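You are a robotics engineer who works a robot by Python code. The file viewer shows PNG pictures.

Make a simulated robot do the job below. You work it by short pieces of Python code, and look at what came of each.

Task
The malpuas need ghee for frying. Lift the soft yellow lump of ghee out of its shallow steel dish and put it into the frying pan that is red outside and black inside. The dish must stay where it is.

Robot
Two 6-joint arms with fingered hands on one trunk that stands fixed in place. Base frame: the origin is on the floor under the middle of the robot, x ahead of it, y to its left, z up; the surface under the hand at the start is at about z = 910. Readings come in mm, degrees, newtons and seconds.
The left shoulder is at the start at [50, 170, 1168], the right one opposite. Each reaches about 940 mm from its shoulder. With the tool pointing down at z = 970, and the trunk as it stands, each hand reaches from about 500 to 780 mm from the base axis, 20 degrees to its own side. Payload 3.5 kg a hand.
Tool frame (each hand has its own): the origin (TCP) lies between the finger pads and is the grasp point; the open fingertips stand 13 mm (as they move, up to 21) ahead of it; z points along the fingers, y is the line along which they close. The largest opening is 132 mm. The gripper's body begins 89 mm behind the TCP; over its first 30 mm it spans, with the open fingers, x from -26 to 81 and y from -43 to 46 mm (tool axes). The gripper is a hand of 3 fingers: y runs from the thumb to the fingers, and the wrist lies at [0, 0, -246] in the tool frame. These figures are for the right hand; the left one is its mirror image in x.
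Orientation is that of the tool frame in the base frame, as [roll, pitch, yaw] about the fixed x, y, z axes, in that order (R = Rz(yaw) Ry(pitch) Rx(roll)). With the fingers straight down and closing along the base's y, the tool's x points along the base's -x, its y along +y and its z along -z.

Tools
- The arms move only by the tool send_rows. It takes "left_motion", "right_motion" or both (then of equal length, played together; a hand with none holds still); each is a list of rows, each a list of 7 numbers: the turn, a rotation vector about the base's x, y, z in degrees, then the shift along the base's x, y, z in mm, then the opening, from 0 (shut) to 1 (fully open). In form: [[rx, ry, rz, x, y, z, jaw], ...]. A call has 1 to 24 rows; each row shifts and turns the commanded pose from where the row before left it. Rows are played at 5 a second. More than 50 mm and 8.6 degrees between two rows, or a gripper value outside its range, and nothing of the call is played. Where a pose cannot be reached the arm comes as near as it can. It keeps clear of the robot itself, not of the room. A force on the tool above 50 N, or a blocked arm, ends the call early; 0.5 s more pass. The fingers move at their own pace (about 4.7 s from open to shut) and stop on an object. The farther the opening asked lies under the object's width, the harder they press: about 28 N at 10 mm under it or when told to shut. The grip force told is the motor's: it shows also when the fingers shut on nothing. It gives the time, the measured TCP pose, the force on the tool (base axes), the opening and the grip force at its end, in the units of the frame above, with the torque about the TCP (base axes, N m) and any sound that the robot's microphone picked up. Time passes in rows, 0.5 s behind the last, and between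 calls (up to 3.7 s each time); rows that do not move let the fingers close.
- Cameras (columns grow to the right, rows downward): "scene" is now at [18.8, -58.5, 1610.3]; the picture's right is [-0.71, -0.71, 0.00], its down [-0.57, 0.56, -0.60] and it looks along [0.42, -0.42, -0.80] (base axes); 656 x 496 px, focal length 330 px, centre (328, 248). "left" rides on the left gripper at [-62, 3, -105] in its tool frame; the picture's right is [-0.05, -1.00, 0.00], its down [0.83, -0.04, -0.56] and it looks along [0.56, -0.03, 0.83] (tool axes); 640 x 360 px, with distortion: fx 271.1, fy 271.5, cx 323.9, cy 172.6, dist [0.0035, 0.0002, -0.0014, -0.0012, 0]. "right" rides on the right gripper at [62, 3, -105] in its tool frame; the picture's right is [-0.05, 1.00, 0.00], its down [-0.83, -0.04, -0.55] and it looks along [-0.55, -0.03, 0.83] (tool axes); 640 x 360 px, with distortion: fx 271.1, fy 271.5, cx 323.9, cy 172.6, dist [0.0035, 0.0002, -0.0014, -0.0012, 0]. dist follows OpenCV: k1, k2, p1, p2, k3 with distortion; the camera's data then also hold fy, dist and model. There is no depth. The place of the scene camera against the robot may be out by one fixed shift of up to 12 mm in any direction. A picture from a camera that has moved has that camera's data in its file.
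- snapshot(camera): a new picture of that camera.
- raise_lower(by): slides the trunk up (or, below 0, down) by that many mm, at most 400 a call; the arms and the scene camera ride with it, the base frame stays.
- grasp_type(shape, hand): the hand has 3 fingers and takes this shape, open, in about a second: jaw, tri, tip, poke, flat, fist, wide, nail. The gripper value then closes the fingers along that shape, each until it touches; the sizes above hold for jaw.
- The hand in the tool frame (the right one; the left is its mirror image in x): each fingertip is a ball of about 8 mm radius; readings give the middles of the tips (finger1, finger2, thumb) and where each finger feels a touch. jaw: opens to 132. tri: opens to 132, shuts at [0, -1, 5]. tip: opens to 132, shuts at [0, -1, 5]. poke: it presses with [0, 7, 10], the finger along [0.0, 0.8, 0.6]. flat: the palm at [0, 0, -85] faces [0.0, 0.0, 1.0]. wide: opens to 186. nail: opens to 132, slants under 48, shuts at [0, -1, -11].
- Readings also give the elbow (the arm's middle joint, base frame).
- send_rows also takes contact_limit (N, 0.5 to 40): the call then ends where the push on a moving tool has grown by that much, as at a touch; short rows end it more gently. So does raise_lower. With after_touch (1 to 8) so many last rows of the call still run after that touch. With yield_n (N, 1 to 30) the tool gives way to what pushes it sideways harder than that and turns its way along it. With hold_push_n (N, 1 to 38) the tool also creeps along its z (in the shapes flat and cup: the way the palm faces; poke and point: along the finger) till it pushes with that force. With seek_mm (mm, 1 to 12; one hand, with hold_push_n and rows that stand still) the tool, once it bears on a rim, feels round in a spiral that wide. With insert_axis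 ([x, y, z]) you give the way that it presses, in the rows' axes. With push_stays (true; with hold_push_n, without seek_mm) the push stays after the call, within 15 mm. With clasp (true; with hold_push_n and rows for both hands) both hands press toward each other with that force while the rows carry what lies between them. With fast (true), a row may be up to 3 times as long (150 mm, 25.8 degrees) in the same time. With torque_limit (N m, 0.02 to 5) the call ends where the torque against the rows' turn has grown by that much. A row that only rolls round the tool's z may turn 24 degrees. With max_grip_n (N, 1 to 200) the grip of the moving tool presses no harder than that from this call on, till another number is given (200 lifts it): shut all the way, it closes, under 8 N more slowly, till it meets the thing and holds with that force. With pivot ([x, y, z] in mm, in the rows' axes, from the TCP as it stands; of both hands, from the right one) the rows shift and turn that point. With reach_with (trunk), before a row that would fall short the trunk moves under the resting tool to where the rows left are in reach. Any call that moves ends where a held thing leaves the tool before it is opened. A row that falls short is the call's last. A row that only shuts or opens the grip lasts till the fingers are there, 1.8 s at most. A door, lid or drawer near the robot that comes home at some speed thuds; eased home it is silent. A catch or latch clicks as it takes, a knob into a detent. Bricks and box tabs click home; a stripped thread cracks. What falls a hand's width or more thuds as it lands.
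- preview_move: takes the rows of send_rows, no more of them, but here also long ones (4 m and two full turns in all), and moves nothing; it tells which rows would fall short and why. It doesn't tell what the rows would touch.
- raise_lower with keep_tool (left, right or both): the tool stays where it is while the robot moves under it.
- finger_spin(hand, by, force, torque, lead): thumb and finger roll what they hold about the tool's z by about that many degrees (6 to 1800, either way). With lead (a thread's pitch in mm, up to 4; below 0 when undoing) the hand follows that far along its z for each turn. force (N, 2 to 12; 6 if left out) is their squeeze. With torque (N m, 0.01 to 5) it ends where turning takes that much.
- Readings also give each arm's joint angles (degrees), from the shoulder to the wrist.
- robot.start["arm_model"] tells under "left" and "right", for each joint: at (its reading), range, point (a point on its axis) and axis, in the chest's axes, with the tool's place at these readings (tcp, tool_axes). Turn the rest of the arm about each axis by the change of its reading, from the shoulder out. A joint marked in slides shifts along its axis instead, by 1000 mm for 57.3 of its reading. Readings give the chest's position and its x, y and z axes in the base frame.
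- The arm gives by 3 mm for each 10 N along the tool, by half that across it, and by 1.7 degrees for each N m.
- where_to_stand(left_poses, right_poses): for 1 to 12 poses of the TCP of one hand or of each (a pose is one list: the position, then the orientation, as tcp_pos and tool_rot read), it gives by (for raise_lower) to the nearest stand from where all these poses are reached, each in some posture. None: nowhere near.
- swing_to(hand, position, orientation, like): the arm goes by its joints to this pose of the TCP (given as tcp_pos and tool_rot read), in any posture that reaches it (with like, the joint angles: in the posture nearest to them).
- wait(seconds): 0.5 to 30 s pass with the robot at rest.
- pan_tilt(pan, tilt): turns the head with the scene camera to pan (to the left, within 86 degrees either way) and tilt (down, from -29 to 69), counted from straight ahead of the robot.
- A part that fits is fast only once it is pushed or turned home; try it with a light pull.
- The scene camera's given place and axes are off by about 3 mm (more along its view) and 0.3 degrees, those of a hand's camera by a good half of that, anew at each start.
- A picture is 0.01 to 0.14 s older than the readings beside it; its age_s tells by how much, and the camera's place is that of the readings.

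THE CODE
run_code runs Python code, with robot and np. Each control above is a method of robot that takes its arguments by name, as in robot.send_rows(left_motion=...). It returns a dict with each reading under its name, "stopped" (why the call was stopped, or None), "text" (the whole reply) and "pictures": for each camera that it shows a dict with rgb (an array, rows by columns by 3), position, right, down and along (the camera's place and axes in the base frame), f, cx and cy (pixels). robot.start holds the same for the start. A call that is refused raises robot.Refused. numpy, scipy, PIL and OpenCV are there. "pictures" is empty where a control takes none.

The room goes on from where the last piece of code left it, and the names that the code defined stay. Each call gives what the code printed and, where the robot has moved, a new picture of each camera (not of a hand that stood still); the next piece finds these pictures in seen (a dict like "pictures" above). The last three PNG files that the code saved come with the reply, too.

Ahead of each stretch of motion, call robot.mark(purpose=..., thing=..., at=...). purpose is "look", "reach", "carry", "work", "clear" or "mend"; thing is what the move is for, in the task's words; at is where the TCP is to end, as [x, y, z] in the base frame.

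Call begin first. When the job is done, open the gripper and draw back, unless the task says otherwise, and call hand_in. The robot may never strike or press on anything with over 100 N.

Request:
begin()

```text
The code runs in /workdir/runs/start0.
clock: 0.0
left_tcp_pos: [526.1, -18.0, 1103.7]
left_tool_rot: [180.0, -0.1, 180.0]
left_force: [0.2, 0.5, -0.7]
left_wrist_torque: [-0.02, -0.03, 0.02]
left_finger_gap: 132.0
left_grasp_force: 0.0
left_shape: jaw
left_fingertips: [[-12.1, 74.2, 4.7], [12.6, 73.9, 5.4], [0.7, -74.1, 4.5]]
left_joint angles: [-21.6, 109.7, 0.0, 7.0, 0.0, -109.7, 111.6]
left_elbow: [436.6, 16.9, 1316.8]
right_tcp_pos: [428.9, -515.5, 1156.0]
right_tool_rot: [180.0, -0.1, -179.9]
right_force: [-0.8, 0.5, -0.1]
right_wrist_torque: [0.0, 0.0, 0.01]
right_finger_gap: 131.9
right_grasp_force: 0.0
right_shape: jaw
right_fingertips: [[13.0, 73.9, 5.0], [-11.7, 74.1, 5.1], [-0.8, -74.9, 4.4]]
right_joint angles: [42.3, 114.7, 0.0, 8.2, 0.0, -114.7, -132.3]
right_elbow: [361.3, -452.7, 1363.5]
trunk travel left (down, up): [-653.0, 57.0]
chest position: [1.6, 0.1, 1167.2]
chest axes: [[1.0, 0.0, -0.0008], [0.0, 1.0, 0.0007], [0.0008, -0.0007, 1.0]]
head pan, tilt: [-44.9, 53.1]
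at 0 s; pictures: scene, right, left
```

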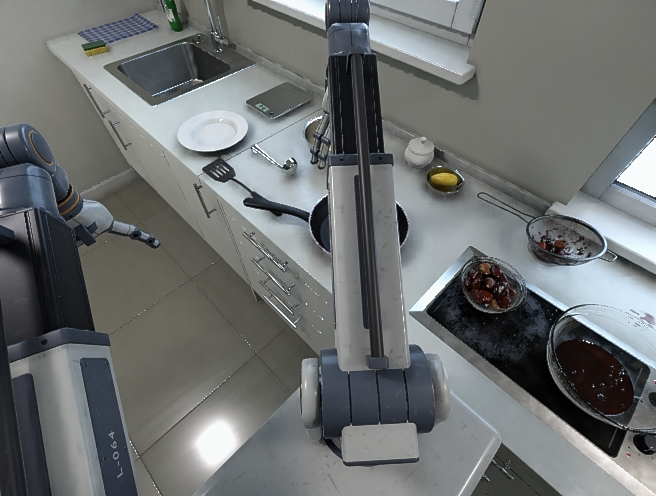

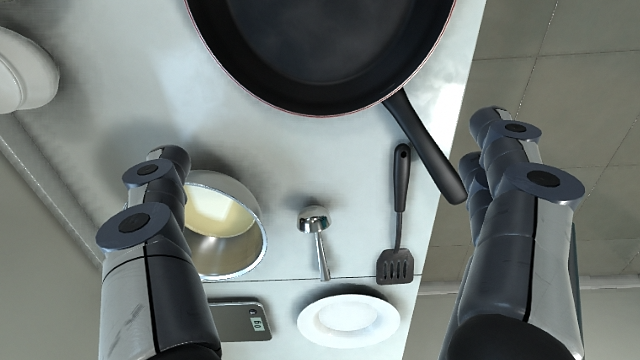

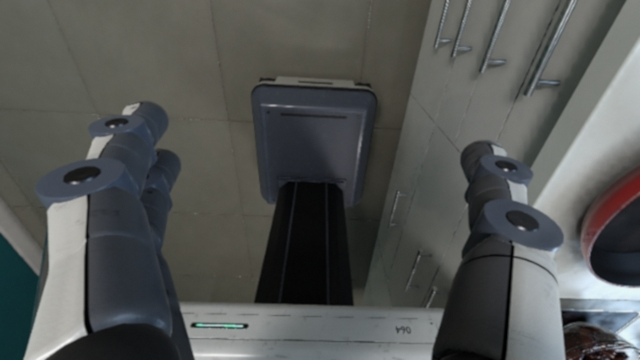

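```python
from PIL import Image
S=robot.start
print(S.keys())
for k,p in S['pictures'].items():
    print(k,{a:b for a,b in p.items() if a!='rgb'})
print(S['arm_model'])
im=Image.fromarray(S['pictures']['scene']['rgb'])
im.crop((380,110,500,230)).resize((960,960),Image.LANCZOS).save('a.png')
im.resize((1312,992),Image.LANCZOS).save('b.png')
```

```text
dict_keys(['stopped', 'text', 'clock', 'left_tcp_pos', 'left_tool_rot', 'left_force', 'left_wrist_torque', 'left_finger_gap', 'left_grasp_force', 'left_shape', 'left_fingertips', 'left_joint angles', 'left_elbow', 'right_tcp_pos', 'right_tool_rot', 'right_force', 'right_wrist_torque', 'right_finger_gap', 'right_grasp_force', 'right_shape', 'right_fingertips', 'right_joint angles', 'right_elbow', 'trunk travel left (down, up)', 'chest position', 'chest axes', 'head pan, tilt', 'pictures', 'arm_model'])
scene {'position': array([  18.8,  -58.5, 1610.3]), 'right': array([-7.062e-01, -7.080e-01,  1.000e-04]), 'down': array([-0.5664,  0.5649, -0.6001]), 'along': array([ 0.4248, -0.4238, -0.7999]), 'f': 330.1, 'cx': 328.0, 'cy': 248.0, 'age_s': 0.128}
right {'position': array([ 369. , -512.1, 1261.1]), 'right': array([0.0531, 0.9986, 0.001 ]), 'down': array([ 0.8308, -0.0447,  0.5547]), 'along': array([ 0.5539, -0.0287, -0.8321]), 'f': 271.1, 'cx': 323.9, 'cy': 172.6, 'fy': 271.5, 'dist': array([ 0.0035,  0.0002, -0.0014, -0.0012,  0.    ]), 'model': 'radial', 'age_s': 0.129}
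left {'position': array([ 588.3,  -14.7, 1209.2]), 'right': array([ 5.400e-02, -9.986e-01, -8.000e-04]), 'down': array([-0.8301, -0.0454,  0.5559]), 'along': array([-0.5551, -0.0293, -0.8313]), 'f': 271.1, 'cx': 323.9, 'cy': 172.6, 'fy': 271.5, 'dist': array([ 0.0035,  0.0002, -0.0014, -0.0012,  0.    ]), 'model': 'radial', 'age_s': 0.108}
{'left': {'at': [-21.57, 109.74, 0.0, 7.04, 0.0, -109.74, 111.57], 'range': [[-107.0, 107.0], [38.0, 138.0], [0.0, 0.0], [0.0, 16.0], [-164.0, 164.0], [-115.0, 115.0], [-172.0, 172.0]], 'point': [[49.2, 170.7, -129.3], [49.1, 170.8, 0.7], [311.6, 67.1, 102.3], [436.7, 17.6, 150.7], [436.7, 17.6, 150.7], [524.2, -16.9, 184.5], [524.3, -17.0, 119.5]], 'axis': [[-0.0008, 0.0007, 1.0], [-0.3676, -0.93, 0.0003], [0.0, 0.0, 0.0], [0.8751, -0.3458, 0.3387], [-0.8751, 0.3458, -0.3387], [-0.3676, -0.93, 0.0003], [-0.0007, 0.0006, 1.0]], 'slides': [False, False, False, True, False, False, False], 'tcp': [524.4, -17.1, -61.8], 'tool_axes': [[-1.0, 0.0, -0.0007], [0.0, 1.0, -0.0006], [0.0007, -0.0006, -1.0]]}, 'right': {'at': [42.3, 114.74, 0.0, 8.22, 0.0, -114.73, -132.31], 'range': [[-107.0, 107.0], [38.0, 138.0], [0.0, 0.0], [0.0, 16.0], [-164.0, 164.0], [-115.0, 115.0], [-172.0, 172.0]], 'point': [[49.2, -169.3, -129.1], [49.1, -169.2, 0.9], [250.5, -352.5, 126.7], [360.3, -452.5, 195.3], [360.3, -452.5, 195.3], [427.5, -513.6, 237.2], [427.5, -513.6, 172.2]], 'axis': [[0.0008, -0.0007, -1.0], [-0.6731, -0.7396, 0.0], [0.0, 0.0, 0.0], [0.6714, -0.611, 0.4194], [0.6714, -0.611, 0.4194], [-0.6731, -0.7396, 0.0], [0.0008, -0.0008, -1.0]], 'slides': [False, False, False, True, False, False, False], 'tcp': [427.7, -513.7, -9.1], 'tool_axes': [[-1.0, 0.0, -0.0008], [0.0, 1.0, -0.0008], [0.0008, -0.0008, -1.0]]}}
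at 0 s; pictures: a.png, b.png
```

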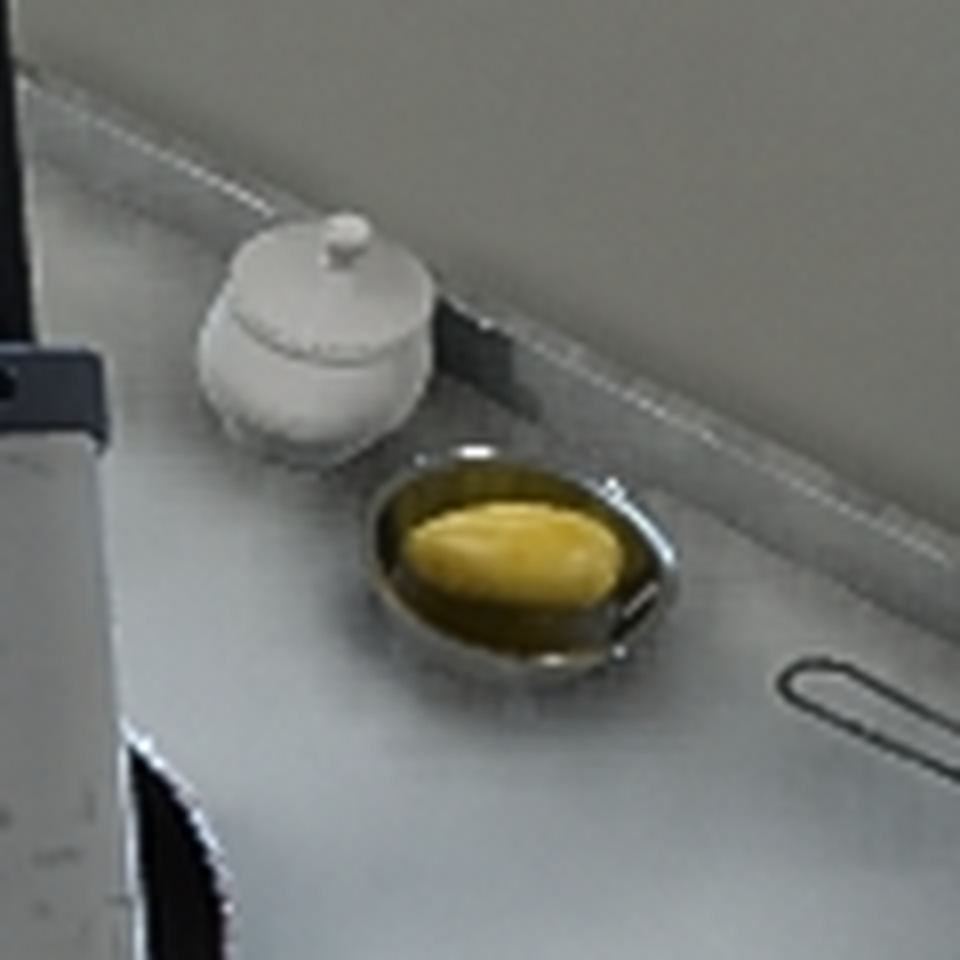

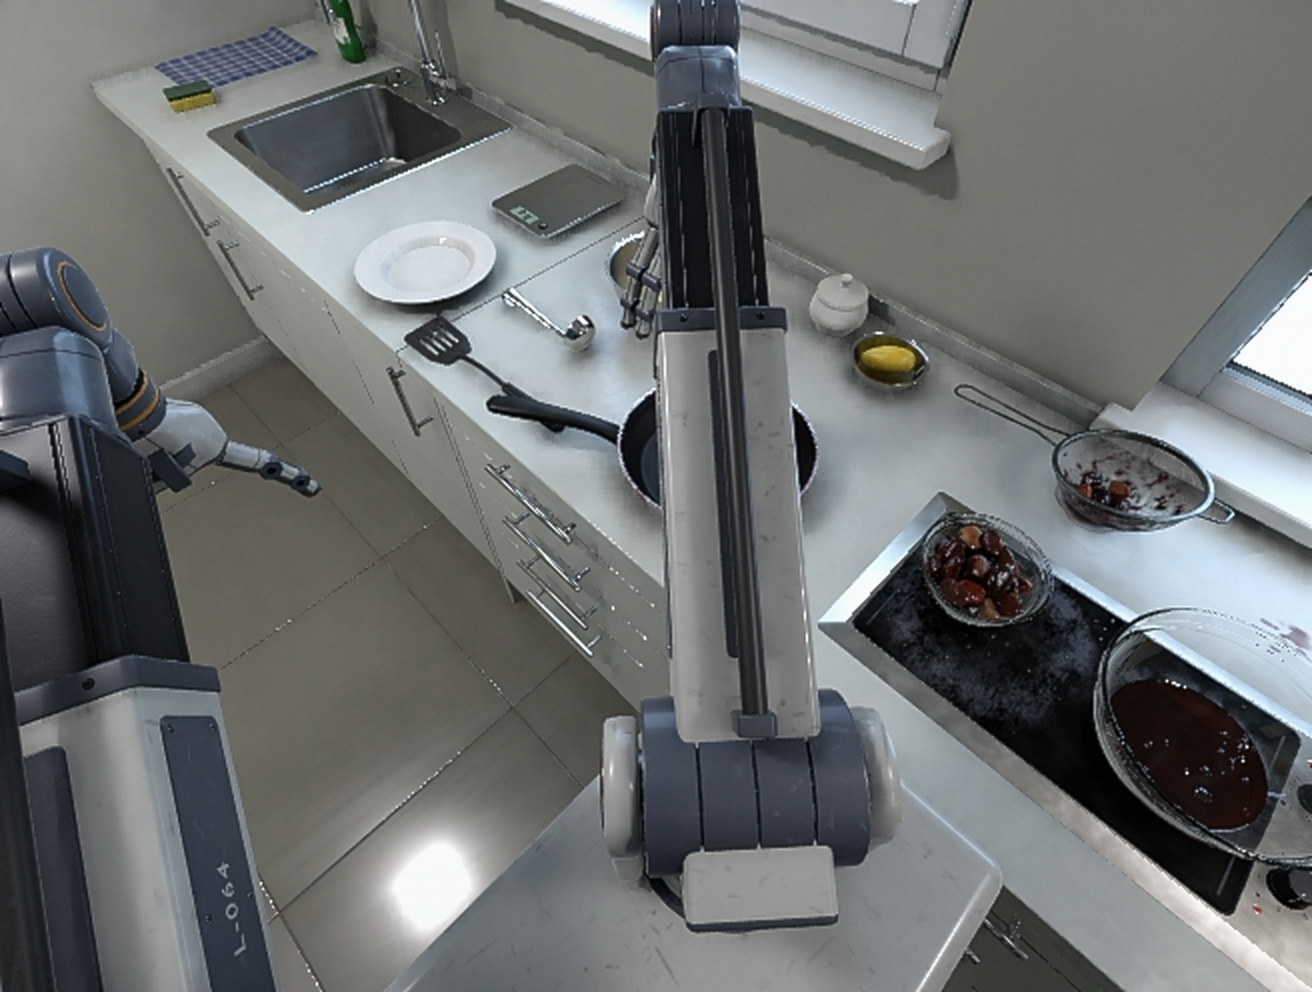

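```python
def ray(p,u,v):
    import cv2
    if 'dist' in p:
        K=np.array([[p['f'],0,p['cx']],[0,p['fy'],p['cy']],[0,0,1]])
        x,y=cv2.undistortPoints(np.array([[[u,v]]],float),K,np.array(p['dist']))[0,0]
    else:
        x=(u-p['cx'])/p['f'];y=(v-p['cy'])/p['f']
    d=np.array(p['along'])+x*np.array(p['right'])+y*np.array(p['down'])
    return np.array(p['position'],float),d/np.linalg.norm(d)
def onz(p,u,v,z):
    o,d=ray(p,u,v);return o+d*(z-o[2])/d[2]
def proj(p,X):
    d=np.array(X,float)-p['position'];z=d@p['along']
    return np.array([p['cx']+p['f']*(d@p['right'])/z,p['cy']+p.get('fy',p['f'])*(d@p['down'])/z]).T
np.set_printoptions(precision=1,suppress=True)
sc=S['pictures']['scene'];r0=S['pictures']['right'];l0=S['pictures']['left']
def c(u,v):return 380+u/8-0.5,110+v/8-0.5
for z in (925,935,945):
    print(z)
    for n,uv in dict(dl=(365,535),dr=(680,580),dt=(490,448),db=(550,668),gl=(403,550),gr=(625,560),gt=(515,502),gb=(515,603)).items(): print(n,onz(sc,*c(*uv),z))
print('pot',onz(sc,*c(320,380),940),onz(sc,*c(347,235),1000))
print('wall',onz(sc,*c(750,550),910),onz(sc,*c(100,220),910))
for z in (945,955,965):
    print(z,[onz(r0,u,v,z) for u,v in [(186,0),(240,85),(320,117),(400,90),(456,0)]])
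    print([onz(sc,u/2,v/2,z) for u,v in [(617,445),(818,450),(655,390),(660,510),(795,405),(803,490)]])
    print([onz(l0,u,v,z) for u,v in [(590,250),(610,283)]])
print('sill',[onz(sc,920/2,165/2,z) for z in (1100,1150,1200)])
print(robot.where_to_stand(right_poses=[[250,-770,940,180,0,180],[250,-770,1050,180,0,180]])['text'])
```

```text
925
dl [ 366.7 -830.8  925. ]
dr [ 266.8 -894.6  925. ]
dt [ 361.7 -909.3  925. ]
db [ 275.3 -818.2  925. ]
gl [ 351.3 -834.   925. ]
gr [ 287.7 -889.6  925. ]
gt [ 336.4 -888.5  925. ]
gb [ 304.1 -839.1  925. ]
935
dl [ 361.6 -819.5  935. ]
dr [ 263.2 -882.4  935. ]
dt [ 356.7 -896.9  935. ]
db [ 271.5 -807.1  935. ]
gl [ 346.4 -822.7  935. ]
gr [ 283.8 -877.5  935. ]
gt [ 331.8 -876.4  935. ]
gb [ 299.9 -827.7  935. ]
945
dl [ 356.5 -808.3  945. ]
dr [ 259.5 -870.2  945. ]
dt [ 351.7 -884.4  945. ]
db [ 267.8 -796.   945. ]
gl [ 341.6 -811.4  945. ]
gr [ 279.9 -865.4  945. ]
gt [ 327.1 -864.3  945. ]
gb [ 295.8 -816.3  945. ]
pot [ 425.8 -878.1  940. ] [ 433.9 -884.5 1000. ]
wall [ 262.  -947.8  910. ] [ 578.9 -937.9  910. ]
945 [array([ 369.7, -647. ,  945. ]), array([ 453.5, -612.9,  945. ]), array([ 497.1, -523.4,  945. ]), array([ 469. , -428.3,  945. ]), array([ 383.4, -382.3,  945. ])]
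[array([ 469.3, -434.3,  945. ]), array([ 274.2, -617.5,  945. ]), array([ 507.5, -544. ,  945. ]), array([ 353.2, -399.2,  945. ]), array([ 347.4, -662.2,  945. ]), array([ 247.2, -549.7,  945. ])]
[array([ 297.9, -416.4,  945. ]), array([ 223.1, -495.7,  945. ])]
955 [array([ 369.6, -642.8,  955. ]), array([ 450.9, -609.7,  955. ]), array([ 493. , -523.1,  955. ]), array([ 465.8, -431. ,  955. ]), array([ 382.9, -386.4,  955. ])]
[array([ 462.5, -428.6,  955. ]), array([ 270.3, -609.1,  955. ]), array([ 500.2, -536.7,  955. ]), array([ 348.2, -394.1,  955. ]), array([ 342.4, -653.1,  955. ]), array([ 243.7, -542.4,  955. ])]
[array([ 308.8, -401.2,  955. ]), array([ 236.9, -477.5,  955. ])]
965 [array([ 369.6, -638.5,  965. ]), array([ 448.2, -606.5,  965. ]), array([ 489. , -522.7,  965. ]), array([ 462.7, -433.6,  965. ]), array([ 382.5, -390.5,  965. ])]
[array([ 455.8, -423. ,  965. ]), array([ 266.5, -600.7,  965. ]), array([ 492.8, -529.4,  965. ]), array([ 343.2, -388.9,  965. ]), array([ 337.5, -644. ,  965. ]), array([ 240.3, -535. ,  965. ])]
[array([ 319.8, -386. ,  965. ]), array([ 250.8, -459.2,  965. ])]
sill [array([  454.8, -1071.1,  1100. ]), array([ 412.1, -971.9, 1150. ]), array([ 369.4, -872.6, 1200. ])]
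by: 0.0
at 0 s; pictures: scene
```

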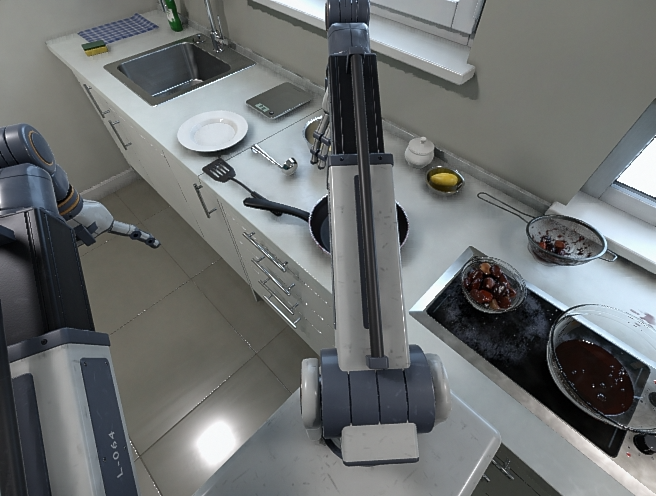

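```python
im.crop((400,20,520,140)).resize((960,960),Image.LANCZOS).save('a.png')
def ony(p,u,v,y):
    o,d=ray(p,u,v);return o+d*(y-o[1])/d[1]
for y in (-950,-960,-970):
    a=ony(sc,474,66,y);print(a,onz(sc,462,76,a[2]),onz(sc,380,43,a[2]))
# silhouette fit of the lump
rgb=(sc['rgb'].astype(float)+seen['scene']['rgb'])/2
import cv2
big=cv2.resize(rgb[160:200,420:470].astype(np.float32),None,fx=8,fy=8,interpolation=cv2.INTER_CUBIC)
m=(big[...,0]>85)&(big[...,0]-big[...,2]>55)
cs,_=cv2.findContours(m.astype(np.uint8),cv2.RETR_EXTERNAL,cv2.CHAIN_APPROX_NONE)
cn=max(cs,key=len)[:,0,:]
uv=(cn+0.5)/8-0.5+[420,160]
P=np.array([onz(sc,*q,930) for q in uv])
print(cv2.fitEllipse(P[:,:2].astype(np.float32)))
n=18
rows=[[0,0,-139/n,(311-428.9)/n,(-840+515.5)/n,(1060-1156)/n,1-0.5*(i+1)/n] for i in range(n)]
print(robot.preview_move(right_motion=rows+[[0,0,0,0,-10,-135,0.5]])['text'])
print(robot.preview_move(right_motion=[[0,0,41,(311-428.9),(-840+515.5),(1060-1156),0.5],[0,0,0,0,-10,-135,0.5]])['text'])
```

```text
[ 380.  -950.  1211.5] [ 373.5 -881.6 1211.5] [ 639.9 -885.7 1211.5]
[ 384. -960. 1207.] [ 377.4 -890.9 1207. ] [ 646.8 -895.  1207. ]
[ 388.1 -970.  1202.5] [ 381.4 -900.1 1202.5] [ 653.8 -904.3 1202.5]
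((316.7651062011719, -860.9461669921875), (56.363304138183594, 83.88520050048828), 133.62908935546875)
right hand would fall short: row 16, 17, 18, 19 (row 16: joint 3 at its end (1 is at the shoulder); short by 11.0 mm and 4.0 degrees; no clear posture reaches the last pose from here; it does with the tool turned by [-23.0, -20.0, 0.0] degrees about the base axes; with reach_with the robot looks for a place from which the rows are in reach)
right fingertips at the last pose, as now bent (base frame): [[369.0, -896.0, 922.0], [351.0, -912.0, 922.0], [262.0, -792.0, 923.0]]
right hand would fall short: row 1, 2 (row 1: joint 6 at its end (1 is at the shoulder); short by 153.0 mm and 18.0 degrees; no clear posture reaches the last pose from here; it does with the tool turned by [-23.0, -20.0, 0.0] degrees about the base axes; with reach_with the robot looks for a place from which the rows are in reach)
right fingertips at the last pose, as now bent (base frame): [[253.0, -801.0, 921.0], [271.0, -785.0, 921.0], [360.0, -906.0, 922.0]]
at 0 s; pictures: scene, a.png
```

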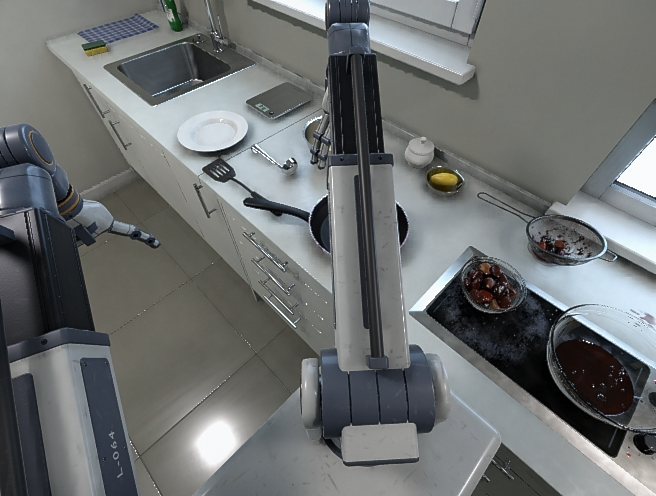

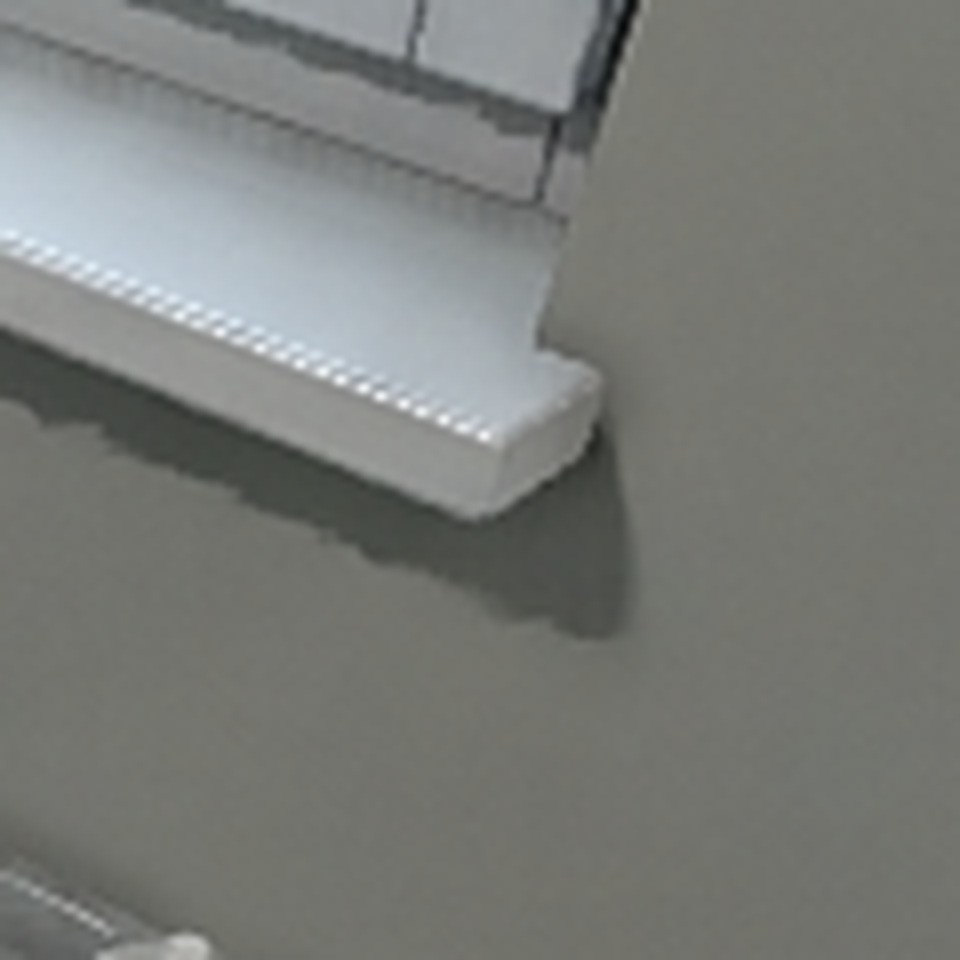

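```python
from scipy.spatial.transform import Rotation as Rot
def toolR(az,a,b):
    ul=np.array([np.cos(np.radians(az)),np.sin(np.radians(az)),0]);uc=np.array([-ul[1],ul[0],0])
    w=a*ul+b*uc;w[2]=np.sqrt(246**2-a*a-b*b);z=-w/246
    x=ul-(ul@z)*z;x/=np.linalg.norm(x);y=np.cross(z,x)
    return Rot.from_matrix(np.c_[x,y,z])
cmdP=np.array(S['right_tcp_pos'],float);cmdR=Rot.from_euler('xyz',S['right_tool_rot'],degrees=True);cmdJ=1.0
def mk(P0,R0,J0,P1,R1,J1,n,ease=True):
    w=np.ones(n)
    if ease and n>=6: w[0]=w[-1]=0.35;w[1]=w[-2]=0.75
    w/=w.sum();s=np.cumsum(w)
    rv=(R1*R0.inv()).as_rotvec(degrees=True);d=np.array(P1)-P0
    return [[*map(float,rv*w[i]),*map(float,d*w[i]),float(np.clip(J0+(J1-J0)*s[i],0,1))] for i in range(n)]
Rg=toolR(39,36,30)
G=np.array([315,-853,930.])
H=G-95*Rg.as_matrix()[:,2]
print(H,Rg.as_euler('xyz',degrees=True))
rows=mk(cmdP,cmdR,1,H,Rg,0.55,19)
print(np.array(rows)[5])
print(robot.preview_move(right_motion=rows+mk(H,Rg,.55,G,Rg,.5,2))['text'])
```

```text
[ 318.5 -835.2 1023.3] [172.8   8.4  38. ]
[ -0.4  -0.7  -8.2  -6.4 -18.6  -7.7   0.9]
every row is in reach
right fingertips at the last pose, as now bent (base frame): [[370.0, -903.0, 934.0], [352.0, -917.0, 937.0], [268.0, -795.0, 918.0]]
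at 0 s; pictures: scene
```

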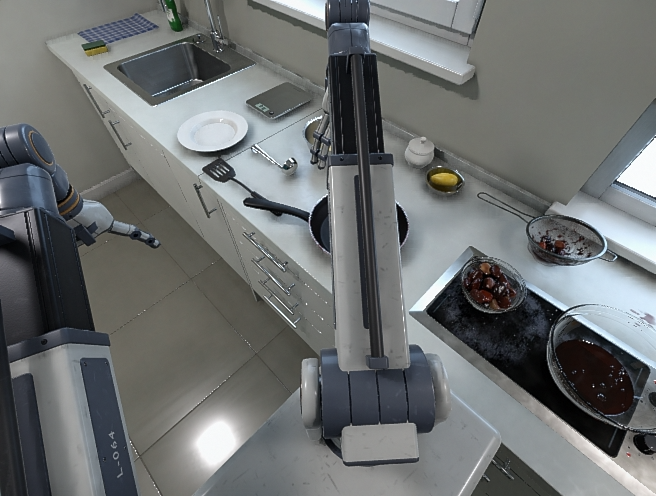

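```python
robot.mark(purpose="reach",thing="lump of ghee",at=[float(v) for v in H])
r=robot.send_rows(right_motion=rows)
print(r['text'])
cmdP,cmdR,cmdJ=H.copy(),Rg,0.55
```

```text
clock: 5.0
left_tcp_pos: [526.1, -18.4, 1103.6]
left_tool_rot: [179.9, -0.2, 180.0]
left_force: [0.2, 0.1, -0.1]
left_wrist_torque: [0.01, -0.02, -0.04]
left_finger_gap: 132.0
left_grasp_force: 0.0
left_shape: jaw
left_fingertips: [[-12.1, 74.2, 4.7], [12.6, 73.9, 5.4], [0.7, -74.1, 4.5]]
left_joint angles: [-21.6, 109.7, 0.0, 7.1, 0.0, -109.8, 111.6]
left_elbow: [436.6, 16.9, 1316.8]
right_tcp_pos: [320.4, -832.0, 1025.3]
right_tool_rot: [172.9, 8.4, 37.8]
right_force: [0.3, 0.7, 0.2]
right_wrist_torque: [-0.01, 0.0, 0.01]
right_finger_gap: 72.4
right_grasp_force: 0.1
right_shape: jaw
right_fingertips: [[11.5, 43.6, 5.7], [-12.6, 44.0, 4.4], [-0.6, -45.0, 5.1]]
right_joint angles: [65.6, 98.5, 0.0, 15.1, -6.4, -89.4, -14.4]
right_elbow: [283.3, -696.1, 1253.0]
right joints allow a turn about the tool's z of: [180.0, -150.0]
trunk travel left (down, up): [-653.0, 57.0]
chest position: [1.5, -0.3, 1167.2]
chest axes: [[1.0, 0.0, -0.0006], [0.0, 1.0, 0.001], [0.0006, -0.001, 1.0]]
head pan, tilt: [-44.9, 53.1]
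at 5 s; pictures: scene, right
```

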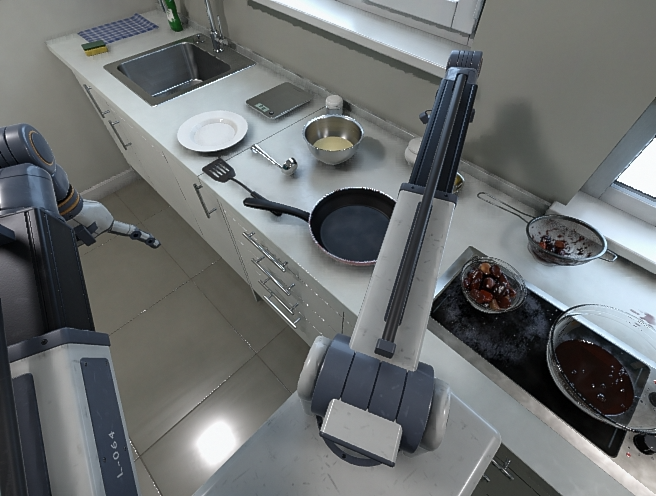

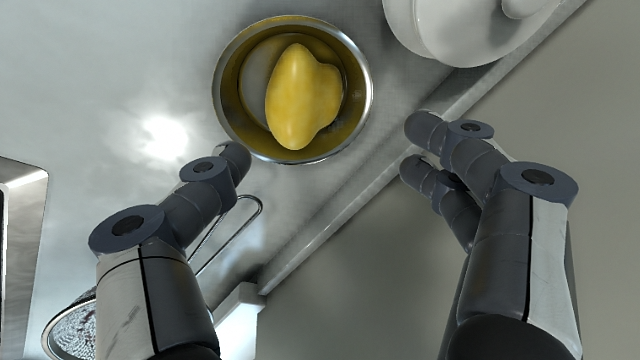

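```python
q=robot.snapshot(camera='right');r1=q['pictures']['right'];print({a:b for a,b in r1.items() if a!='rgb'}); print(seen['right']['position']); print(q['text'])
sc1=seen['scene']
Image.fromarray(r1['rgb']).crop((200,0,390,180)).resize((1140,1080),Image.LANCZOS).save('a.png')
Image.fromarray(sc1['rgb']).crop((230,160,430,290)).resize((1200,780),Image.LANCZOS).save('b.png')
```

```text
{'position': array([ 374.1, -778. , 1120.8]), 'right': array([ 0.6, -0.8,  0.1]), 'down': array([-0.7, -0.4,  0.7]), 'along': array([-0.5, -0.5, -0.7]), 'f': 271.1, 'cx': 323.9, 'cy': 172.6, 'fy': 271.5, 'dist': array([ 0.,  0., -0., -0.,  0.]), 'model': 'radial', 'age_s': 0.118}
[ 374.1 -778.  1120.8]
taken
at 5 s; pictures: a.png, b.png
```

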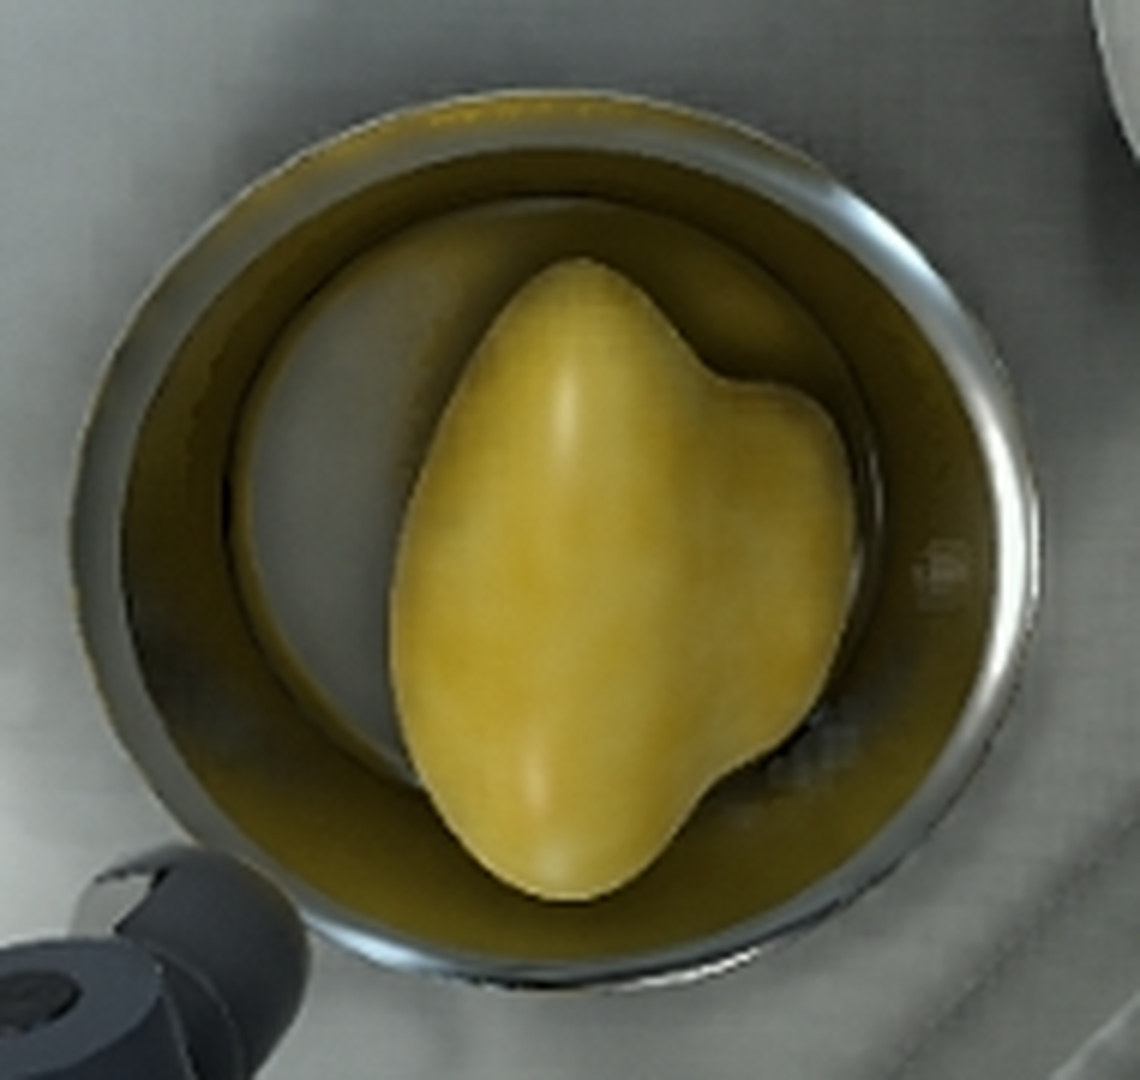

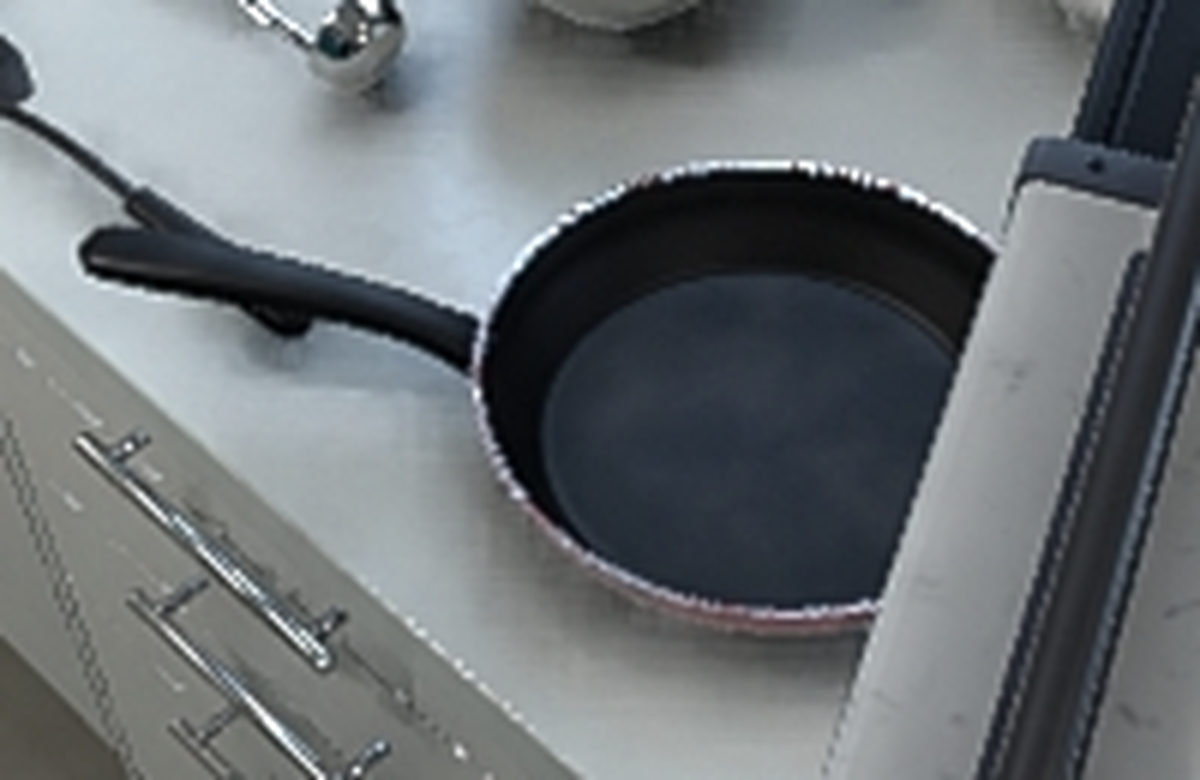

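```python
def h(u,v):return 200+u/6-0.5,v/6-0.5
def circ(P):
    A=np.c_[2*P[:,:2],np.ones(len(P))];s=np.linalg.lstsq(A,(P[:,:2]**2).sum(1),rcond=None)[0]
    R=np.sqrt(s[2]+s[0]**2+s[1]**2);return np.array([s[0],s[1],R,np.std(np.linalg.norm(P[:,:2]-s[:2],axis=1))])
rim=[(70,540),(100,400),(200,235),(350,128),(550,90),(750,132),(900,240),(1005,390),(1042,540),(1000,730),(880,880),(750,960),(570,992),(400,972),(130,760),(85,650)]
flo=[(226,510),(260,370),(350,262),(450,210),(550,194),(680,220),(790,300),(860,400),(884,510),(865,630),(290,695),(380,778)]
mid=[(120,540),(160,380),(300,215),(550,146),(800,213),(940,360),(997,550),(950,740),(800,895),(570,960),(400,930),(200,770)]
srim=[(365,535),(680,580),(490,448),(550,668),(400,470),(600,478),(660,535),(640,640),(450,645),(390,595)]
for z in (925,930,935,940,945,950):
    print(z,circ(np.array([onz(r1,*h(*q),z) for q in rim])),circ(np.array([onz(sc,*c(*q),z) for q in srim])),'mid',circ(np.array([onz(r1,*h(*q),z) for q in mid])))
for z in (905,910,912,915,920):
    print(z,circ(np.array([onz(r1,*h(*q),z) for q in flo])))
lump=[(580,258),(520,295),(460,380),(415,490),(392,620),(405,750),(450,850),(510,890),(570,902),(640,875),(715,785),(790,735),(835,650),(855,540),(840,440),(800,390),(720,375),(670,320),(630,275)]
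ul=np.array([np.cos(np.radians(39)),np.sin(np.radians(39)),0]);uc=np.array([-ul[1],ul[0],0])
for q in lump:
    X=onz(r1,*h(*q),926);print(q,X)
def b_(u,v):return 230+u/6-.5,160+v/6-.5
prim=[(477,370),(510,275),(600,200),(760,163),(900,188),(980,238),(500,470),(600,565),(750,612),(860,610)]
pfl=[(543,430),(580,345),(660,290),(760,272),(860,292),(940,350),(570,520)]
rr=[(186,0),(240,85),(320,117),(400,90),(456,0)]
for z in (950,955,960,965): print(z,circ(np.array([onz(sc1,*b_(*q),z) for q in prim])),circ(np.array([onz(r0,*q,z) for q in rr])))
for z in (905,910,915,920): print(z,circ(np.array([onz(sc1,*b_(*q),z) for q in pfl])))
```

```text
925 [ 292.9 -841.    61.9    0.4] [ 318.7 -863.6   60.5    1.7] mid [ 294.  -840.4   55.9    0.3]
930 [ 294.9 -839.4   60.4    0.4] [ 316.5 -857.8   60.1    1.7] mid [ 296.  -838.9   54.5    0.3]
935 [ 297.  -837.8   58.8    0.3] [ 314.3 -851.9   59.6    1.7] mid [ 298.1 -837.3   53.1    0.3]
940 [ 299.1 -836.1   57.2    0.3] [ 312.1 -846.    59.2    1.7] mid [ 300.1 -835.7   51.7    0.3]
945 [ 301.2 -834.5   55.6    0.3] [ 309.9 -840.2   58.7    1.7] mid [ 302.2 -834.1   50.2    0.3]
950 [ 303.2 -832.9   54.     0.3] [ 307.7 -834.3   58.3    1.7] mid [ 304.2 -832.5   48.8    0.3]
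905 [ 293.8 -839.9   45.4    0.3]
910 [ 295.6 -838.5   44.4    0.3]
912 [ 296.4 -837.9   44.     0.3]
915 [ 297.5 -837.    43.3    0.3]
920 [ 299.4 -835.6   42.3    0.2]
(580, 258) [ 332.2 -817.   926. ]
(520, 295) [ 325.2 -813.5  926. ]
(460, 380) [ 313.3 -812.5  926. ]
(415, 490) [ 298.9 -814.3  926. ]
(392, 620) [ 282.3 -820.   926. ]
(405, 750) [ 266.2 -830.3  926. ]
(450, 850) [ 254.9 -843.4  926. ]
(510, 890) [ 253.1 -854.3  926. ]
(570, 902) [ 255.7 -862.9  926. ]
(640, 875) [ 265.  -869.2  926. ]
(715, 785) [ 283.5 -869.8  926. ]
(790, 735) [ 295.6 -874.2  926. ]
(835, 650) [ 309.3 -871.6  926. ]
(855, 540) [ 323.  -864.2  926. ]
(840, 440) [ 332.2 -854.5  926. ]
(800, 390) [ 334.3 -846.7  926. ]
(720, 375) [ 330.4 -837.6  926. ]
(670, 320) [ 332.3 -829.2  926. ]
(630, 275) [ 333.8 -822.7  926. ]
950 [ 375.7 -529.4  132.1    0.9] [ 365.2 -513.6  131.1    0.7]
955 [ 373.  -525.8  131.1    0.9] [ 365.2 -513.5  129.     0.7]
960 [ 370.3 -522.2  130.1    0.8] [ 365.3 -513.5  126.9    0.7]
965 [ 367.6 -518.7  129.1    0.8] [ 365.3 -513.5  124.7    0.7]
905 [ 377.1 -529.2  102.1    0.8]
910 [ 374.6 -525.9  101.3    0.8]
915 [ 372.  -522.5  100.6    0.8]
920 [ 369.5 -519.2   99.9    0.8]
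at 5 s; pictures: none, as the robot has not moved
```

```python
Rm=Rot.from_euler('xyz',r['right_tool_rot'],degrees=True);Pm=np.array(r['right_tcp_pos'])
print(Rm.inv().apply(r1['position']-Pm))
for nm,uv,x in [('f1 distal',(470,129),23),('f1 mid',(538,179),24),('th distal',(204,168),11),('th mid',(127,228),12),('f1 tip',(420,126),12),('f2 tip',(414,170),-12),('th tip',(234,157),0)]:
    o,d=ray(r1,*uv);o=Rm.inv().apply(o-Pm);d=Rm.inv().apply(d);print(nm,o+d*(x-o[0])/d[0])
for b in (14,18,22):
    R2=toolR(30,6,b)
    G=np.array([296.5,-840,930.]);H2=np.array([297.5,-841.5,968.])
    print(b,robot.preview_move(right_motion=mk(cmdP,cmdR,.55,H2,R2,.5,3)+mk(H2,R2,.5,G,R2,.5,2))['text'])
```

```text
[  60.8    3.4 -105.9]
f1 distal [ 23.   46.8 -28.8]
f1 mid [ 24.   48.7 -57.3]
th distal [ 11.  -41.6 -25.1]
th mid [ 12.  -50.6 -54.8]
f1 tip [12.  41.1 -1.2]
f2 tip [-12.   42.6   1.8]
th tip [  0.  -40.8   1.2]
14 right hand would fall short: row 3 (row 3: joint 3 at its end (1 is at the shoulder); short by 7.0 mm and 2.0 degrees; another posture of the arm reaches the last pose; with reach_with the robot looks for a place from which the rows are in reach)
right fingertips at the last pose, as now bent (base frame): [[329.0, -871.0, 929.0], [308.0, -883.0, 929.0], [274.0, -800.0, 924.0]]
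18 every row is in reach
right fingertips at the last pose, as now bent (base frame): [[329.0, -871.0, 929.0], [308.0, -883.0, 930.0], [274.0, -800.0, 923.0]]
22 every row is in reach
right fingertips at the last pose, as now bent (base frame): [[329.0, -871.0, 930.0], [308.0, -883.0, 931.0], [274.0, -801.0, 922.0]]
at 5 s; pictures: scene
```

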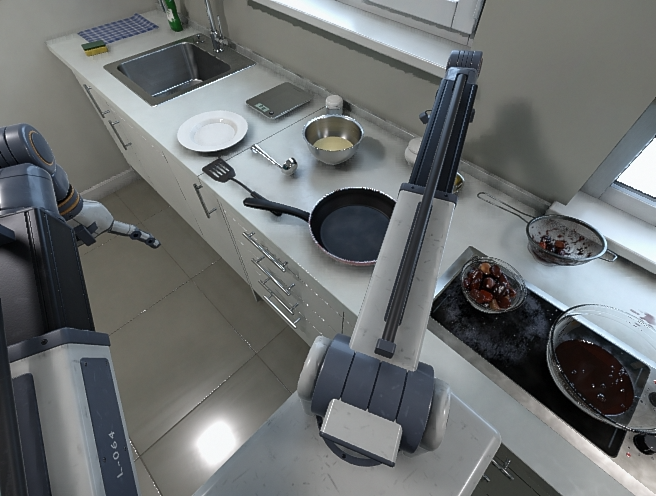

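```python
R2=toolR(30,6,22);H2=np.array([297.5,-841.5,966.])
robot.mark(purpose="reach",thing="lump of ghee",at=[float(v) for v in H2])
r=robot.send_rows(right_motion=mk(cmdP,cmdR,cmdJ,H2,R2,.495,7))
print('\n'.join(l for l in r['text'].split('\n') if not l.startswith('left')))
cmdP,cmdR,cmdJ=H2.copy(),R2,.495
r2=robot.snapshot(camera='right')['pictures']['right']
Image.fromarray(r2['rgb']).crop((190,10,450,250)).resize((1300,1200),Image.LANCZOS).save('a.png')
```

```text
clock: 6.8
right_tcp_pos: [298.0, -839.4, 968.2]
right_tool_rot: [175.0, 1.6, 29.8]
right_force: [0.2, -0.3, -0.6]
right_wrist_torque: [-0.01, -0.04, 0.0]
right_finger_gap: 65.6
right_grasp_force: 0.0
right_shape: jaw
right_fingertips: [[12.2, 40.6, 5.0], [-12.3, 41.0, 5.1], [0.0, -41.8, 4.3]]
right_joint angles: [69.5, 93.9, 0.0, 15.6, -0.7, -88.7, -9.4]
right_elbow: [257.9, -724.0, 1205.0]
right joints allow a turn about the tool's z of: [180.0, -160.0]
trunk travel left (down, up): [-653.0, 57.0]
chest position: [1.4, -0.3, 1167.2]
chest axes: [[1.0, 0.0, -0.0006], [0.0, 1.0, 0.0011], [0.0006, -0.0011, 1.0]]
head pan, tilt: [-44.9, 53.1]
at 7 s; pictures: scene, right, a.png
```

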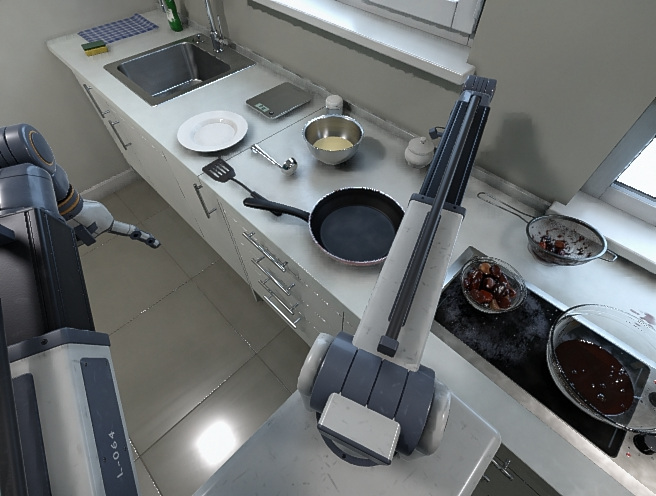

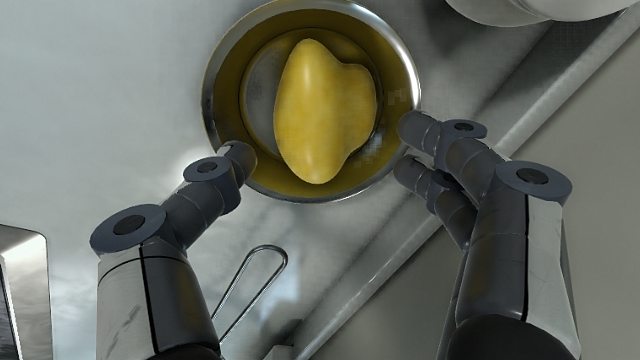

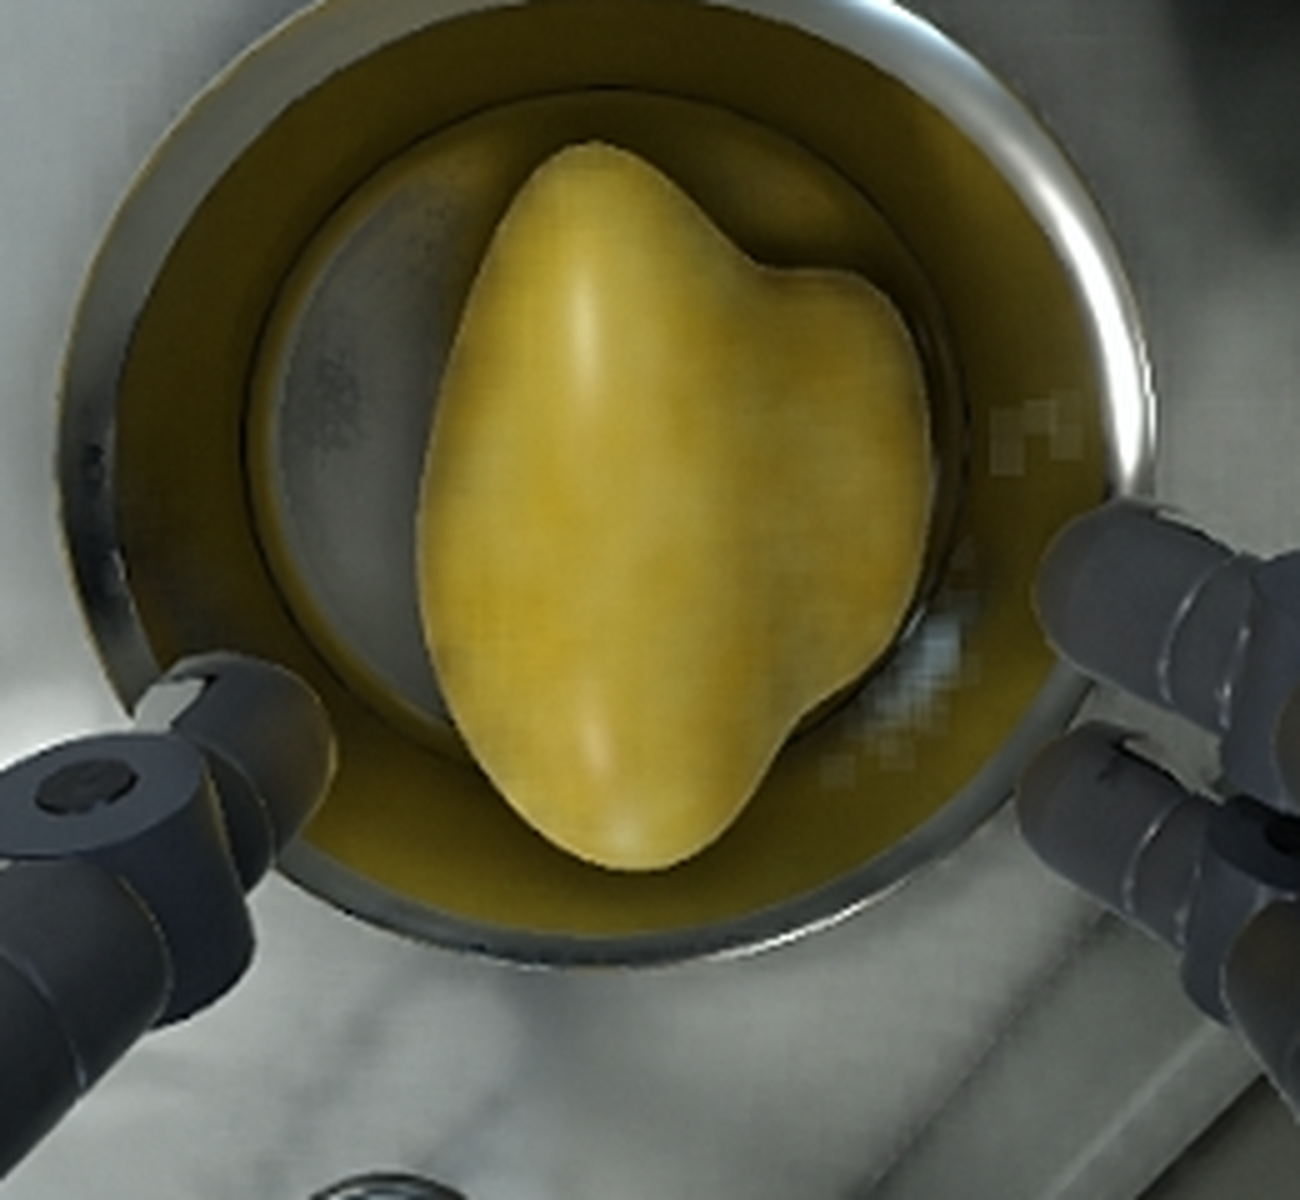

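```python
def h2(u,v):return 190+u/5-0.5,10+v/5-0.5
rim2=[(55,450),(85,275),(170,125),(295,0),(910,0),(1030,100),(1120,250),(1158,420),(1040,770),(900,885),(760,950),(610,970),(450,948),(320,890),(95,660)]
flo2=[(243,440),(280,275),(400,150),(500,103),(610,88),(740,112),(860,190),(940,310),(968,430),(945,560),(280,600),(400,730)]
mid2=[(113,450),(170,240),(300,85),(430,18),(800,30),(980,150),(1080,310),(960,775),(800,890),(610,937),(420,905),(140,630)]
for z in (928,932,936,940,944):
    print(z,circ(np.array([onz(r1,*h(*q),z) for q in rim])),circ(np.array([onz(r2,*h2(*q),z) for q in rim2])),'mid',circ(np.array([onz(r1,*h(*q),z) for q in mid])),circ(np.array([onz(r2,*h2(*q),z) for q in mid2])))
for z in (905,910,913,916,920):
    print(z,circ(np.array([onz(r1,*h(*q),z) for q in flo])),circ(np.array([onz(r2,*h2(*q),z) for q in flo2])))
Rm=Rot.from_euler('xyz',r['right_tool_rot'],degrees=True);Pm=np.array(r['right_tcp_pos'])
print(Rm.inv().apply(r2['position']-Pm))
U=np.array([np.cos(np.radians(30)),np.sin(np.radians(30)),0]);V=np.array([U[1],-U[0],0]);D=np.array([297,-838,0])
loc=lambda X:np.array([(X-D)@U,(X-D)@V,X[2]])
lump2=[(595,142),(520,185),(465,330),(425,480),(420,600),(450,720),(530,830),(635,872),(730,825),(800,715),(880,660),(920,570),(933,460),(920,360),(860,275),(760,263)]
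for q in lump2: print(q,loc(onz(r2,*h2(*q),926)))
print('tips',[loc(Pm+Rm.apply(t)) for t in r['right_fingertips']])
print([(proj(r2,Pm+Rm.apply(t))+.5-[190,10])*5 for t in r['right_fingertips']])
```

```text
928 [ 294.1 -840.    61.     0.4] [ 295.4 -839.8   61.7    0.4] mid [ 295.2 -839.5   55.1    0.3] [ 295.5 -838.7   55.5    0.5]
932 [ 295.8 -838.7   59.7    0.4] [ 296.9 -838.8   60.     0.4] mid [ 296.8 -838.2   53.9    0.3] [ 297.  -837.8   54.     0.5]
936 [ 297.4 -837.4   58.5    0.3] [ 298.5 -837.7   58.3    0.4] mid [ 298.5 -836.9   52.8    0.3] [ 298.5 -836.8   52.4    0.5]
940 [ 299.1 -836.1   57.2    0.3] [ 300.  -836.7   56.6    0.4] mid [ 300.1 -835.7   51.7    0.3] [ 300.1 -835.8   50.9    0.5]
944 [ 300.8 -834.9   55.9    0.3] [ 301.5 -835.7   54.9    0.3] mid [ 301.7 -834.4   50.5    0.3] [ 301.6 -834.8   49.3    0.5]
905 [ 293.8 -839.9   45.4    0.3] [ 294.6 -839.8   46.2    0.2]
910 [ 295.6 -838.5   44.4    0.3] [ 296.3 -838.7   44.8    0.2]
913 [ 296.8 -837.6   43.7    0.3] [ 297.3 -838.1   44.     0.2]
916 [ 297.9 -836.7   43.1    0.3] [ 298.3 -837.4   43.1    0.2]
920 [ 299.4 -835.6   42.3    0.2] [ 299.6 -836.5   42.     0.1]
[  60.5    3.9 -105.7]
(595, 142) [ 41.1   1.  926. ]
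(520, 185) [ 37.7  -6.7 926. ]
(465, 330) [ 24.4 -14.  926. ]
(425, 480) [  8.7 -20.7 926. ]
(420, 600) [ -5.6 -23.6 926. ]
(450, 720) [-22.1 -22.5 926. ]
(530, 830) [-39.8 -14.6 926. ]
(635, 872) [-48.4  -1.4 926. ]
(730, 825) [-42.1  11.8 926. ]
(800, 715) [-26.   21.2 926. ]
(880, 660) [-19.1  31.2 926. ]
(920, 570) [ -7.4  35.7 926. ]
(933, 460) [  6.   36.4 926. ]
(920, 360) [ 17.4  34.3 926. ]
(860, 275) [ 26.7  27.5 926. ]
(760, 263) [ 28.7  17.  926. ]
tips [array([ 12.2,  42.6, 966.4]), array([-12.3,  43. , 967. ]), array([  0.1, -39.6, 960.3])]
[array([1121.9,  552.8]), array([1092.6,  789.6]), array([215.5, 722.4])]
at 7 s; pictures: none, as the robot has not moved
```

```python
def show(r): print('\n'.join(l for l in r['text'].split('\n') if not l.startswith(('left','chest','head','trunk'))))
G=cmdP+np.array([0,0,-36.])-1.5*V
robot.mark(purpose="reach",thing="lump of ghee",at=[float(v) for v in G])
rows=[[0,0,0,0,0,-4.7,.495] for _ in range(6)]
for j in range(3): rows.append([0,0,0,float(-.5*V[0]),float(-.5*V[1]),-2.6,.465])
r=robot.send_rows(right_motion=rows,contact_limit=3.5,max_grip_n=4)
show(r)
r3=robot.snapshot(camera='right')['pictures']['right']
Image.fromarray(r3['rgb']).crop((160,10,480,290)).resize((1280,1120),Image.LANCZOS).save('a.png')
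```

```text
clock: 8.7
right_tcp_pos: [297.6, -841.0, 946.4]
right_tool_rot: [175.0, 1.6, 29.8]
right_force: [0.1, 0.2, -1.0]
right_wrist_torque: [0.0, 0.0, -0.03]
right_finger_gap: 56.4
right_grasp_force: 4.1
right_shape: jaw
right_fingertips: [[12.1, 36.5, 4.9], [-12.1, 37.4, 4.1], [-0.7, -36.5, 3.7]]
right_joint angles: [69.5, 92.1, 0.0, 15.6, -0.8, -86.8, -9.4]
right_elbow: [257.7, -726.3, 1189.0]
right joints allow a turn about the tool's z of: [180.0, -160.0]
stopped in row 7 (right hand): the force on the tool changed by as much as was asked; the commanded pose now lies on the row's line, as far along as the tool got
at 9 s; pictures: scene, right, a.png
```

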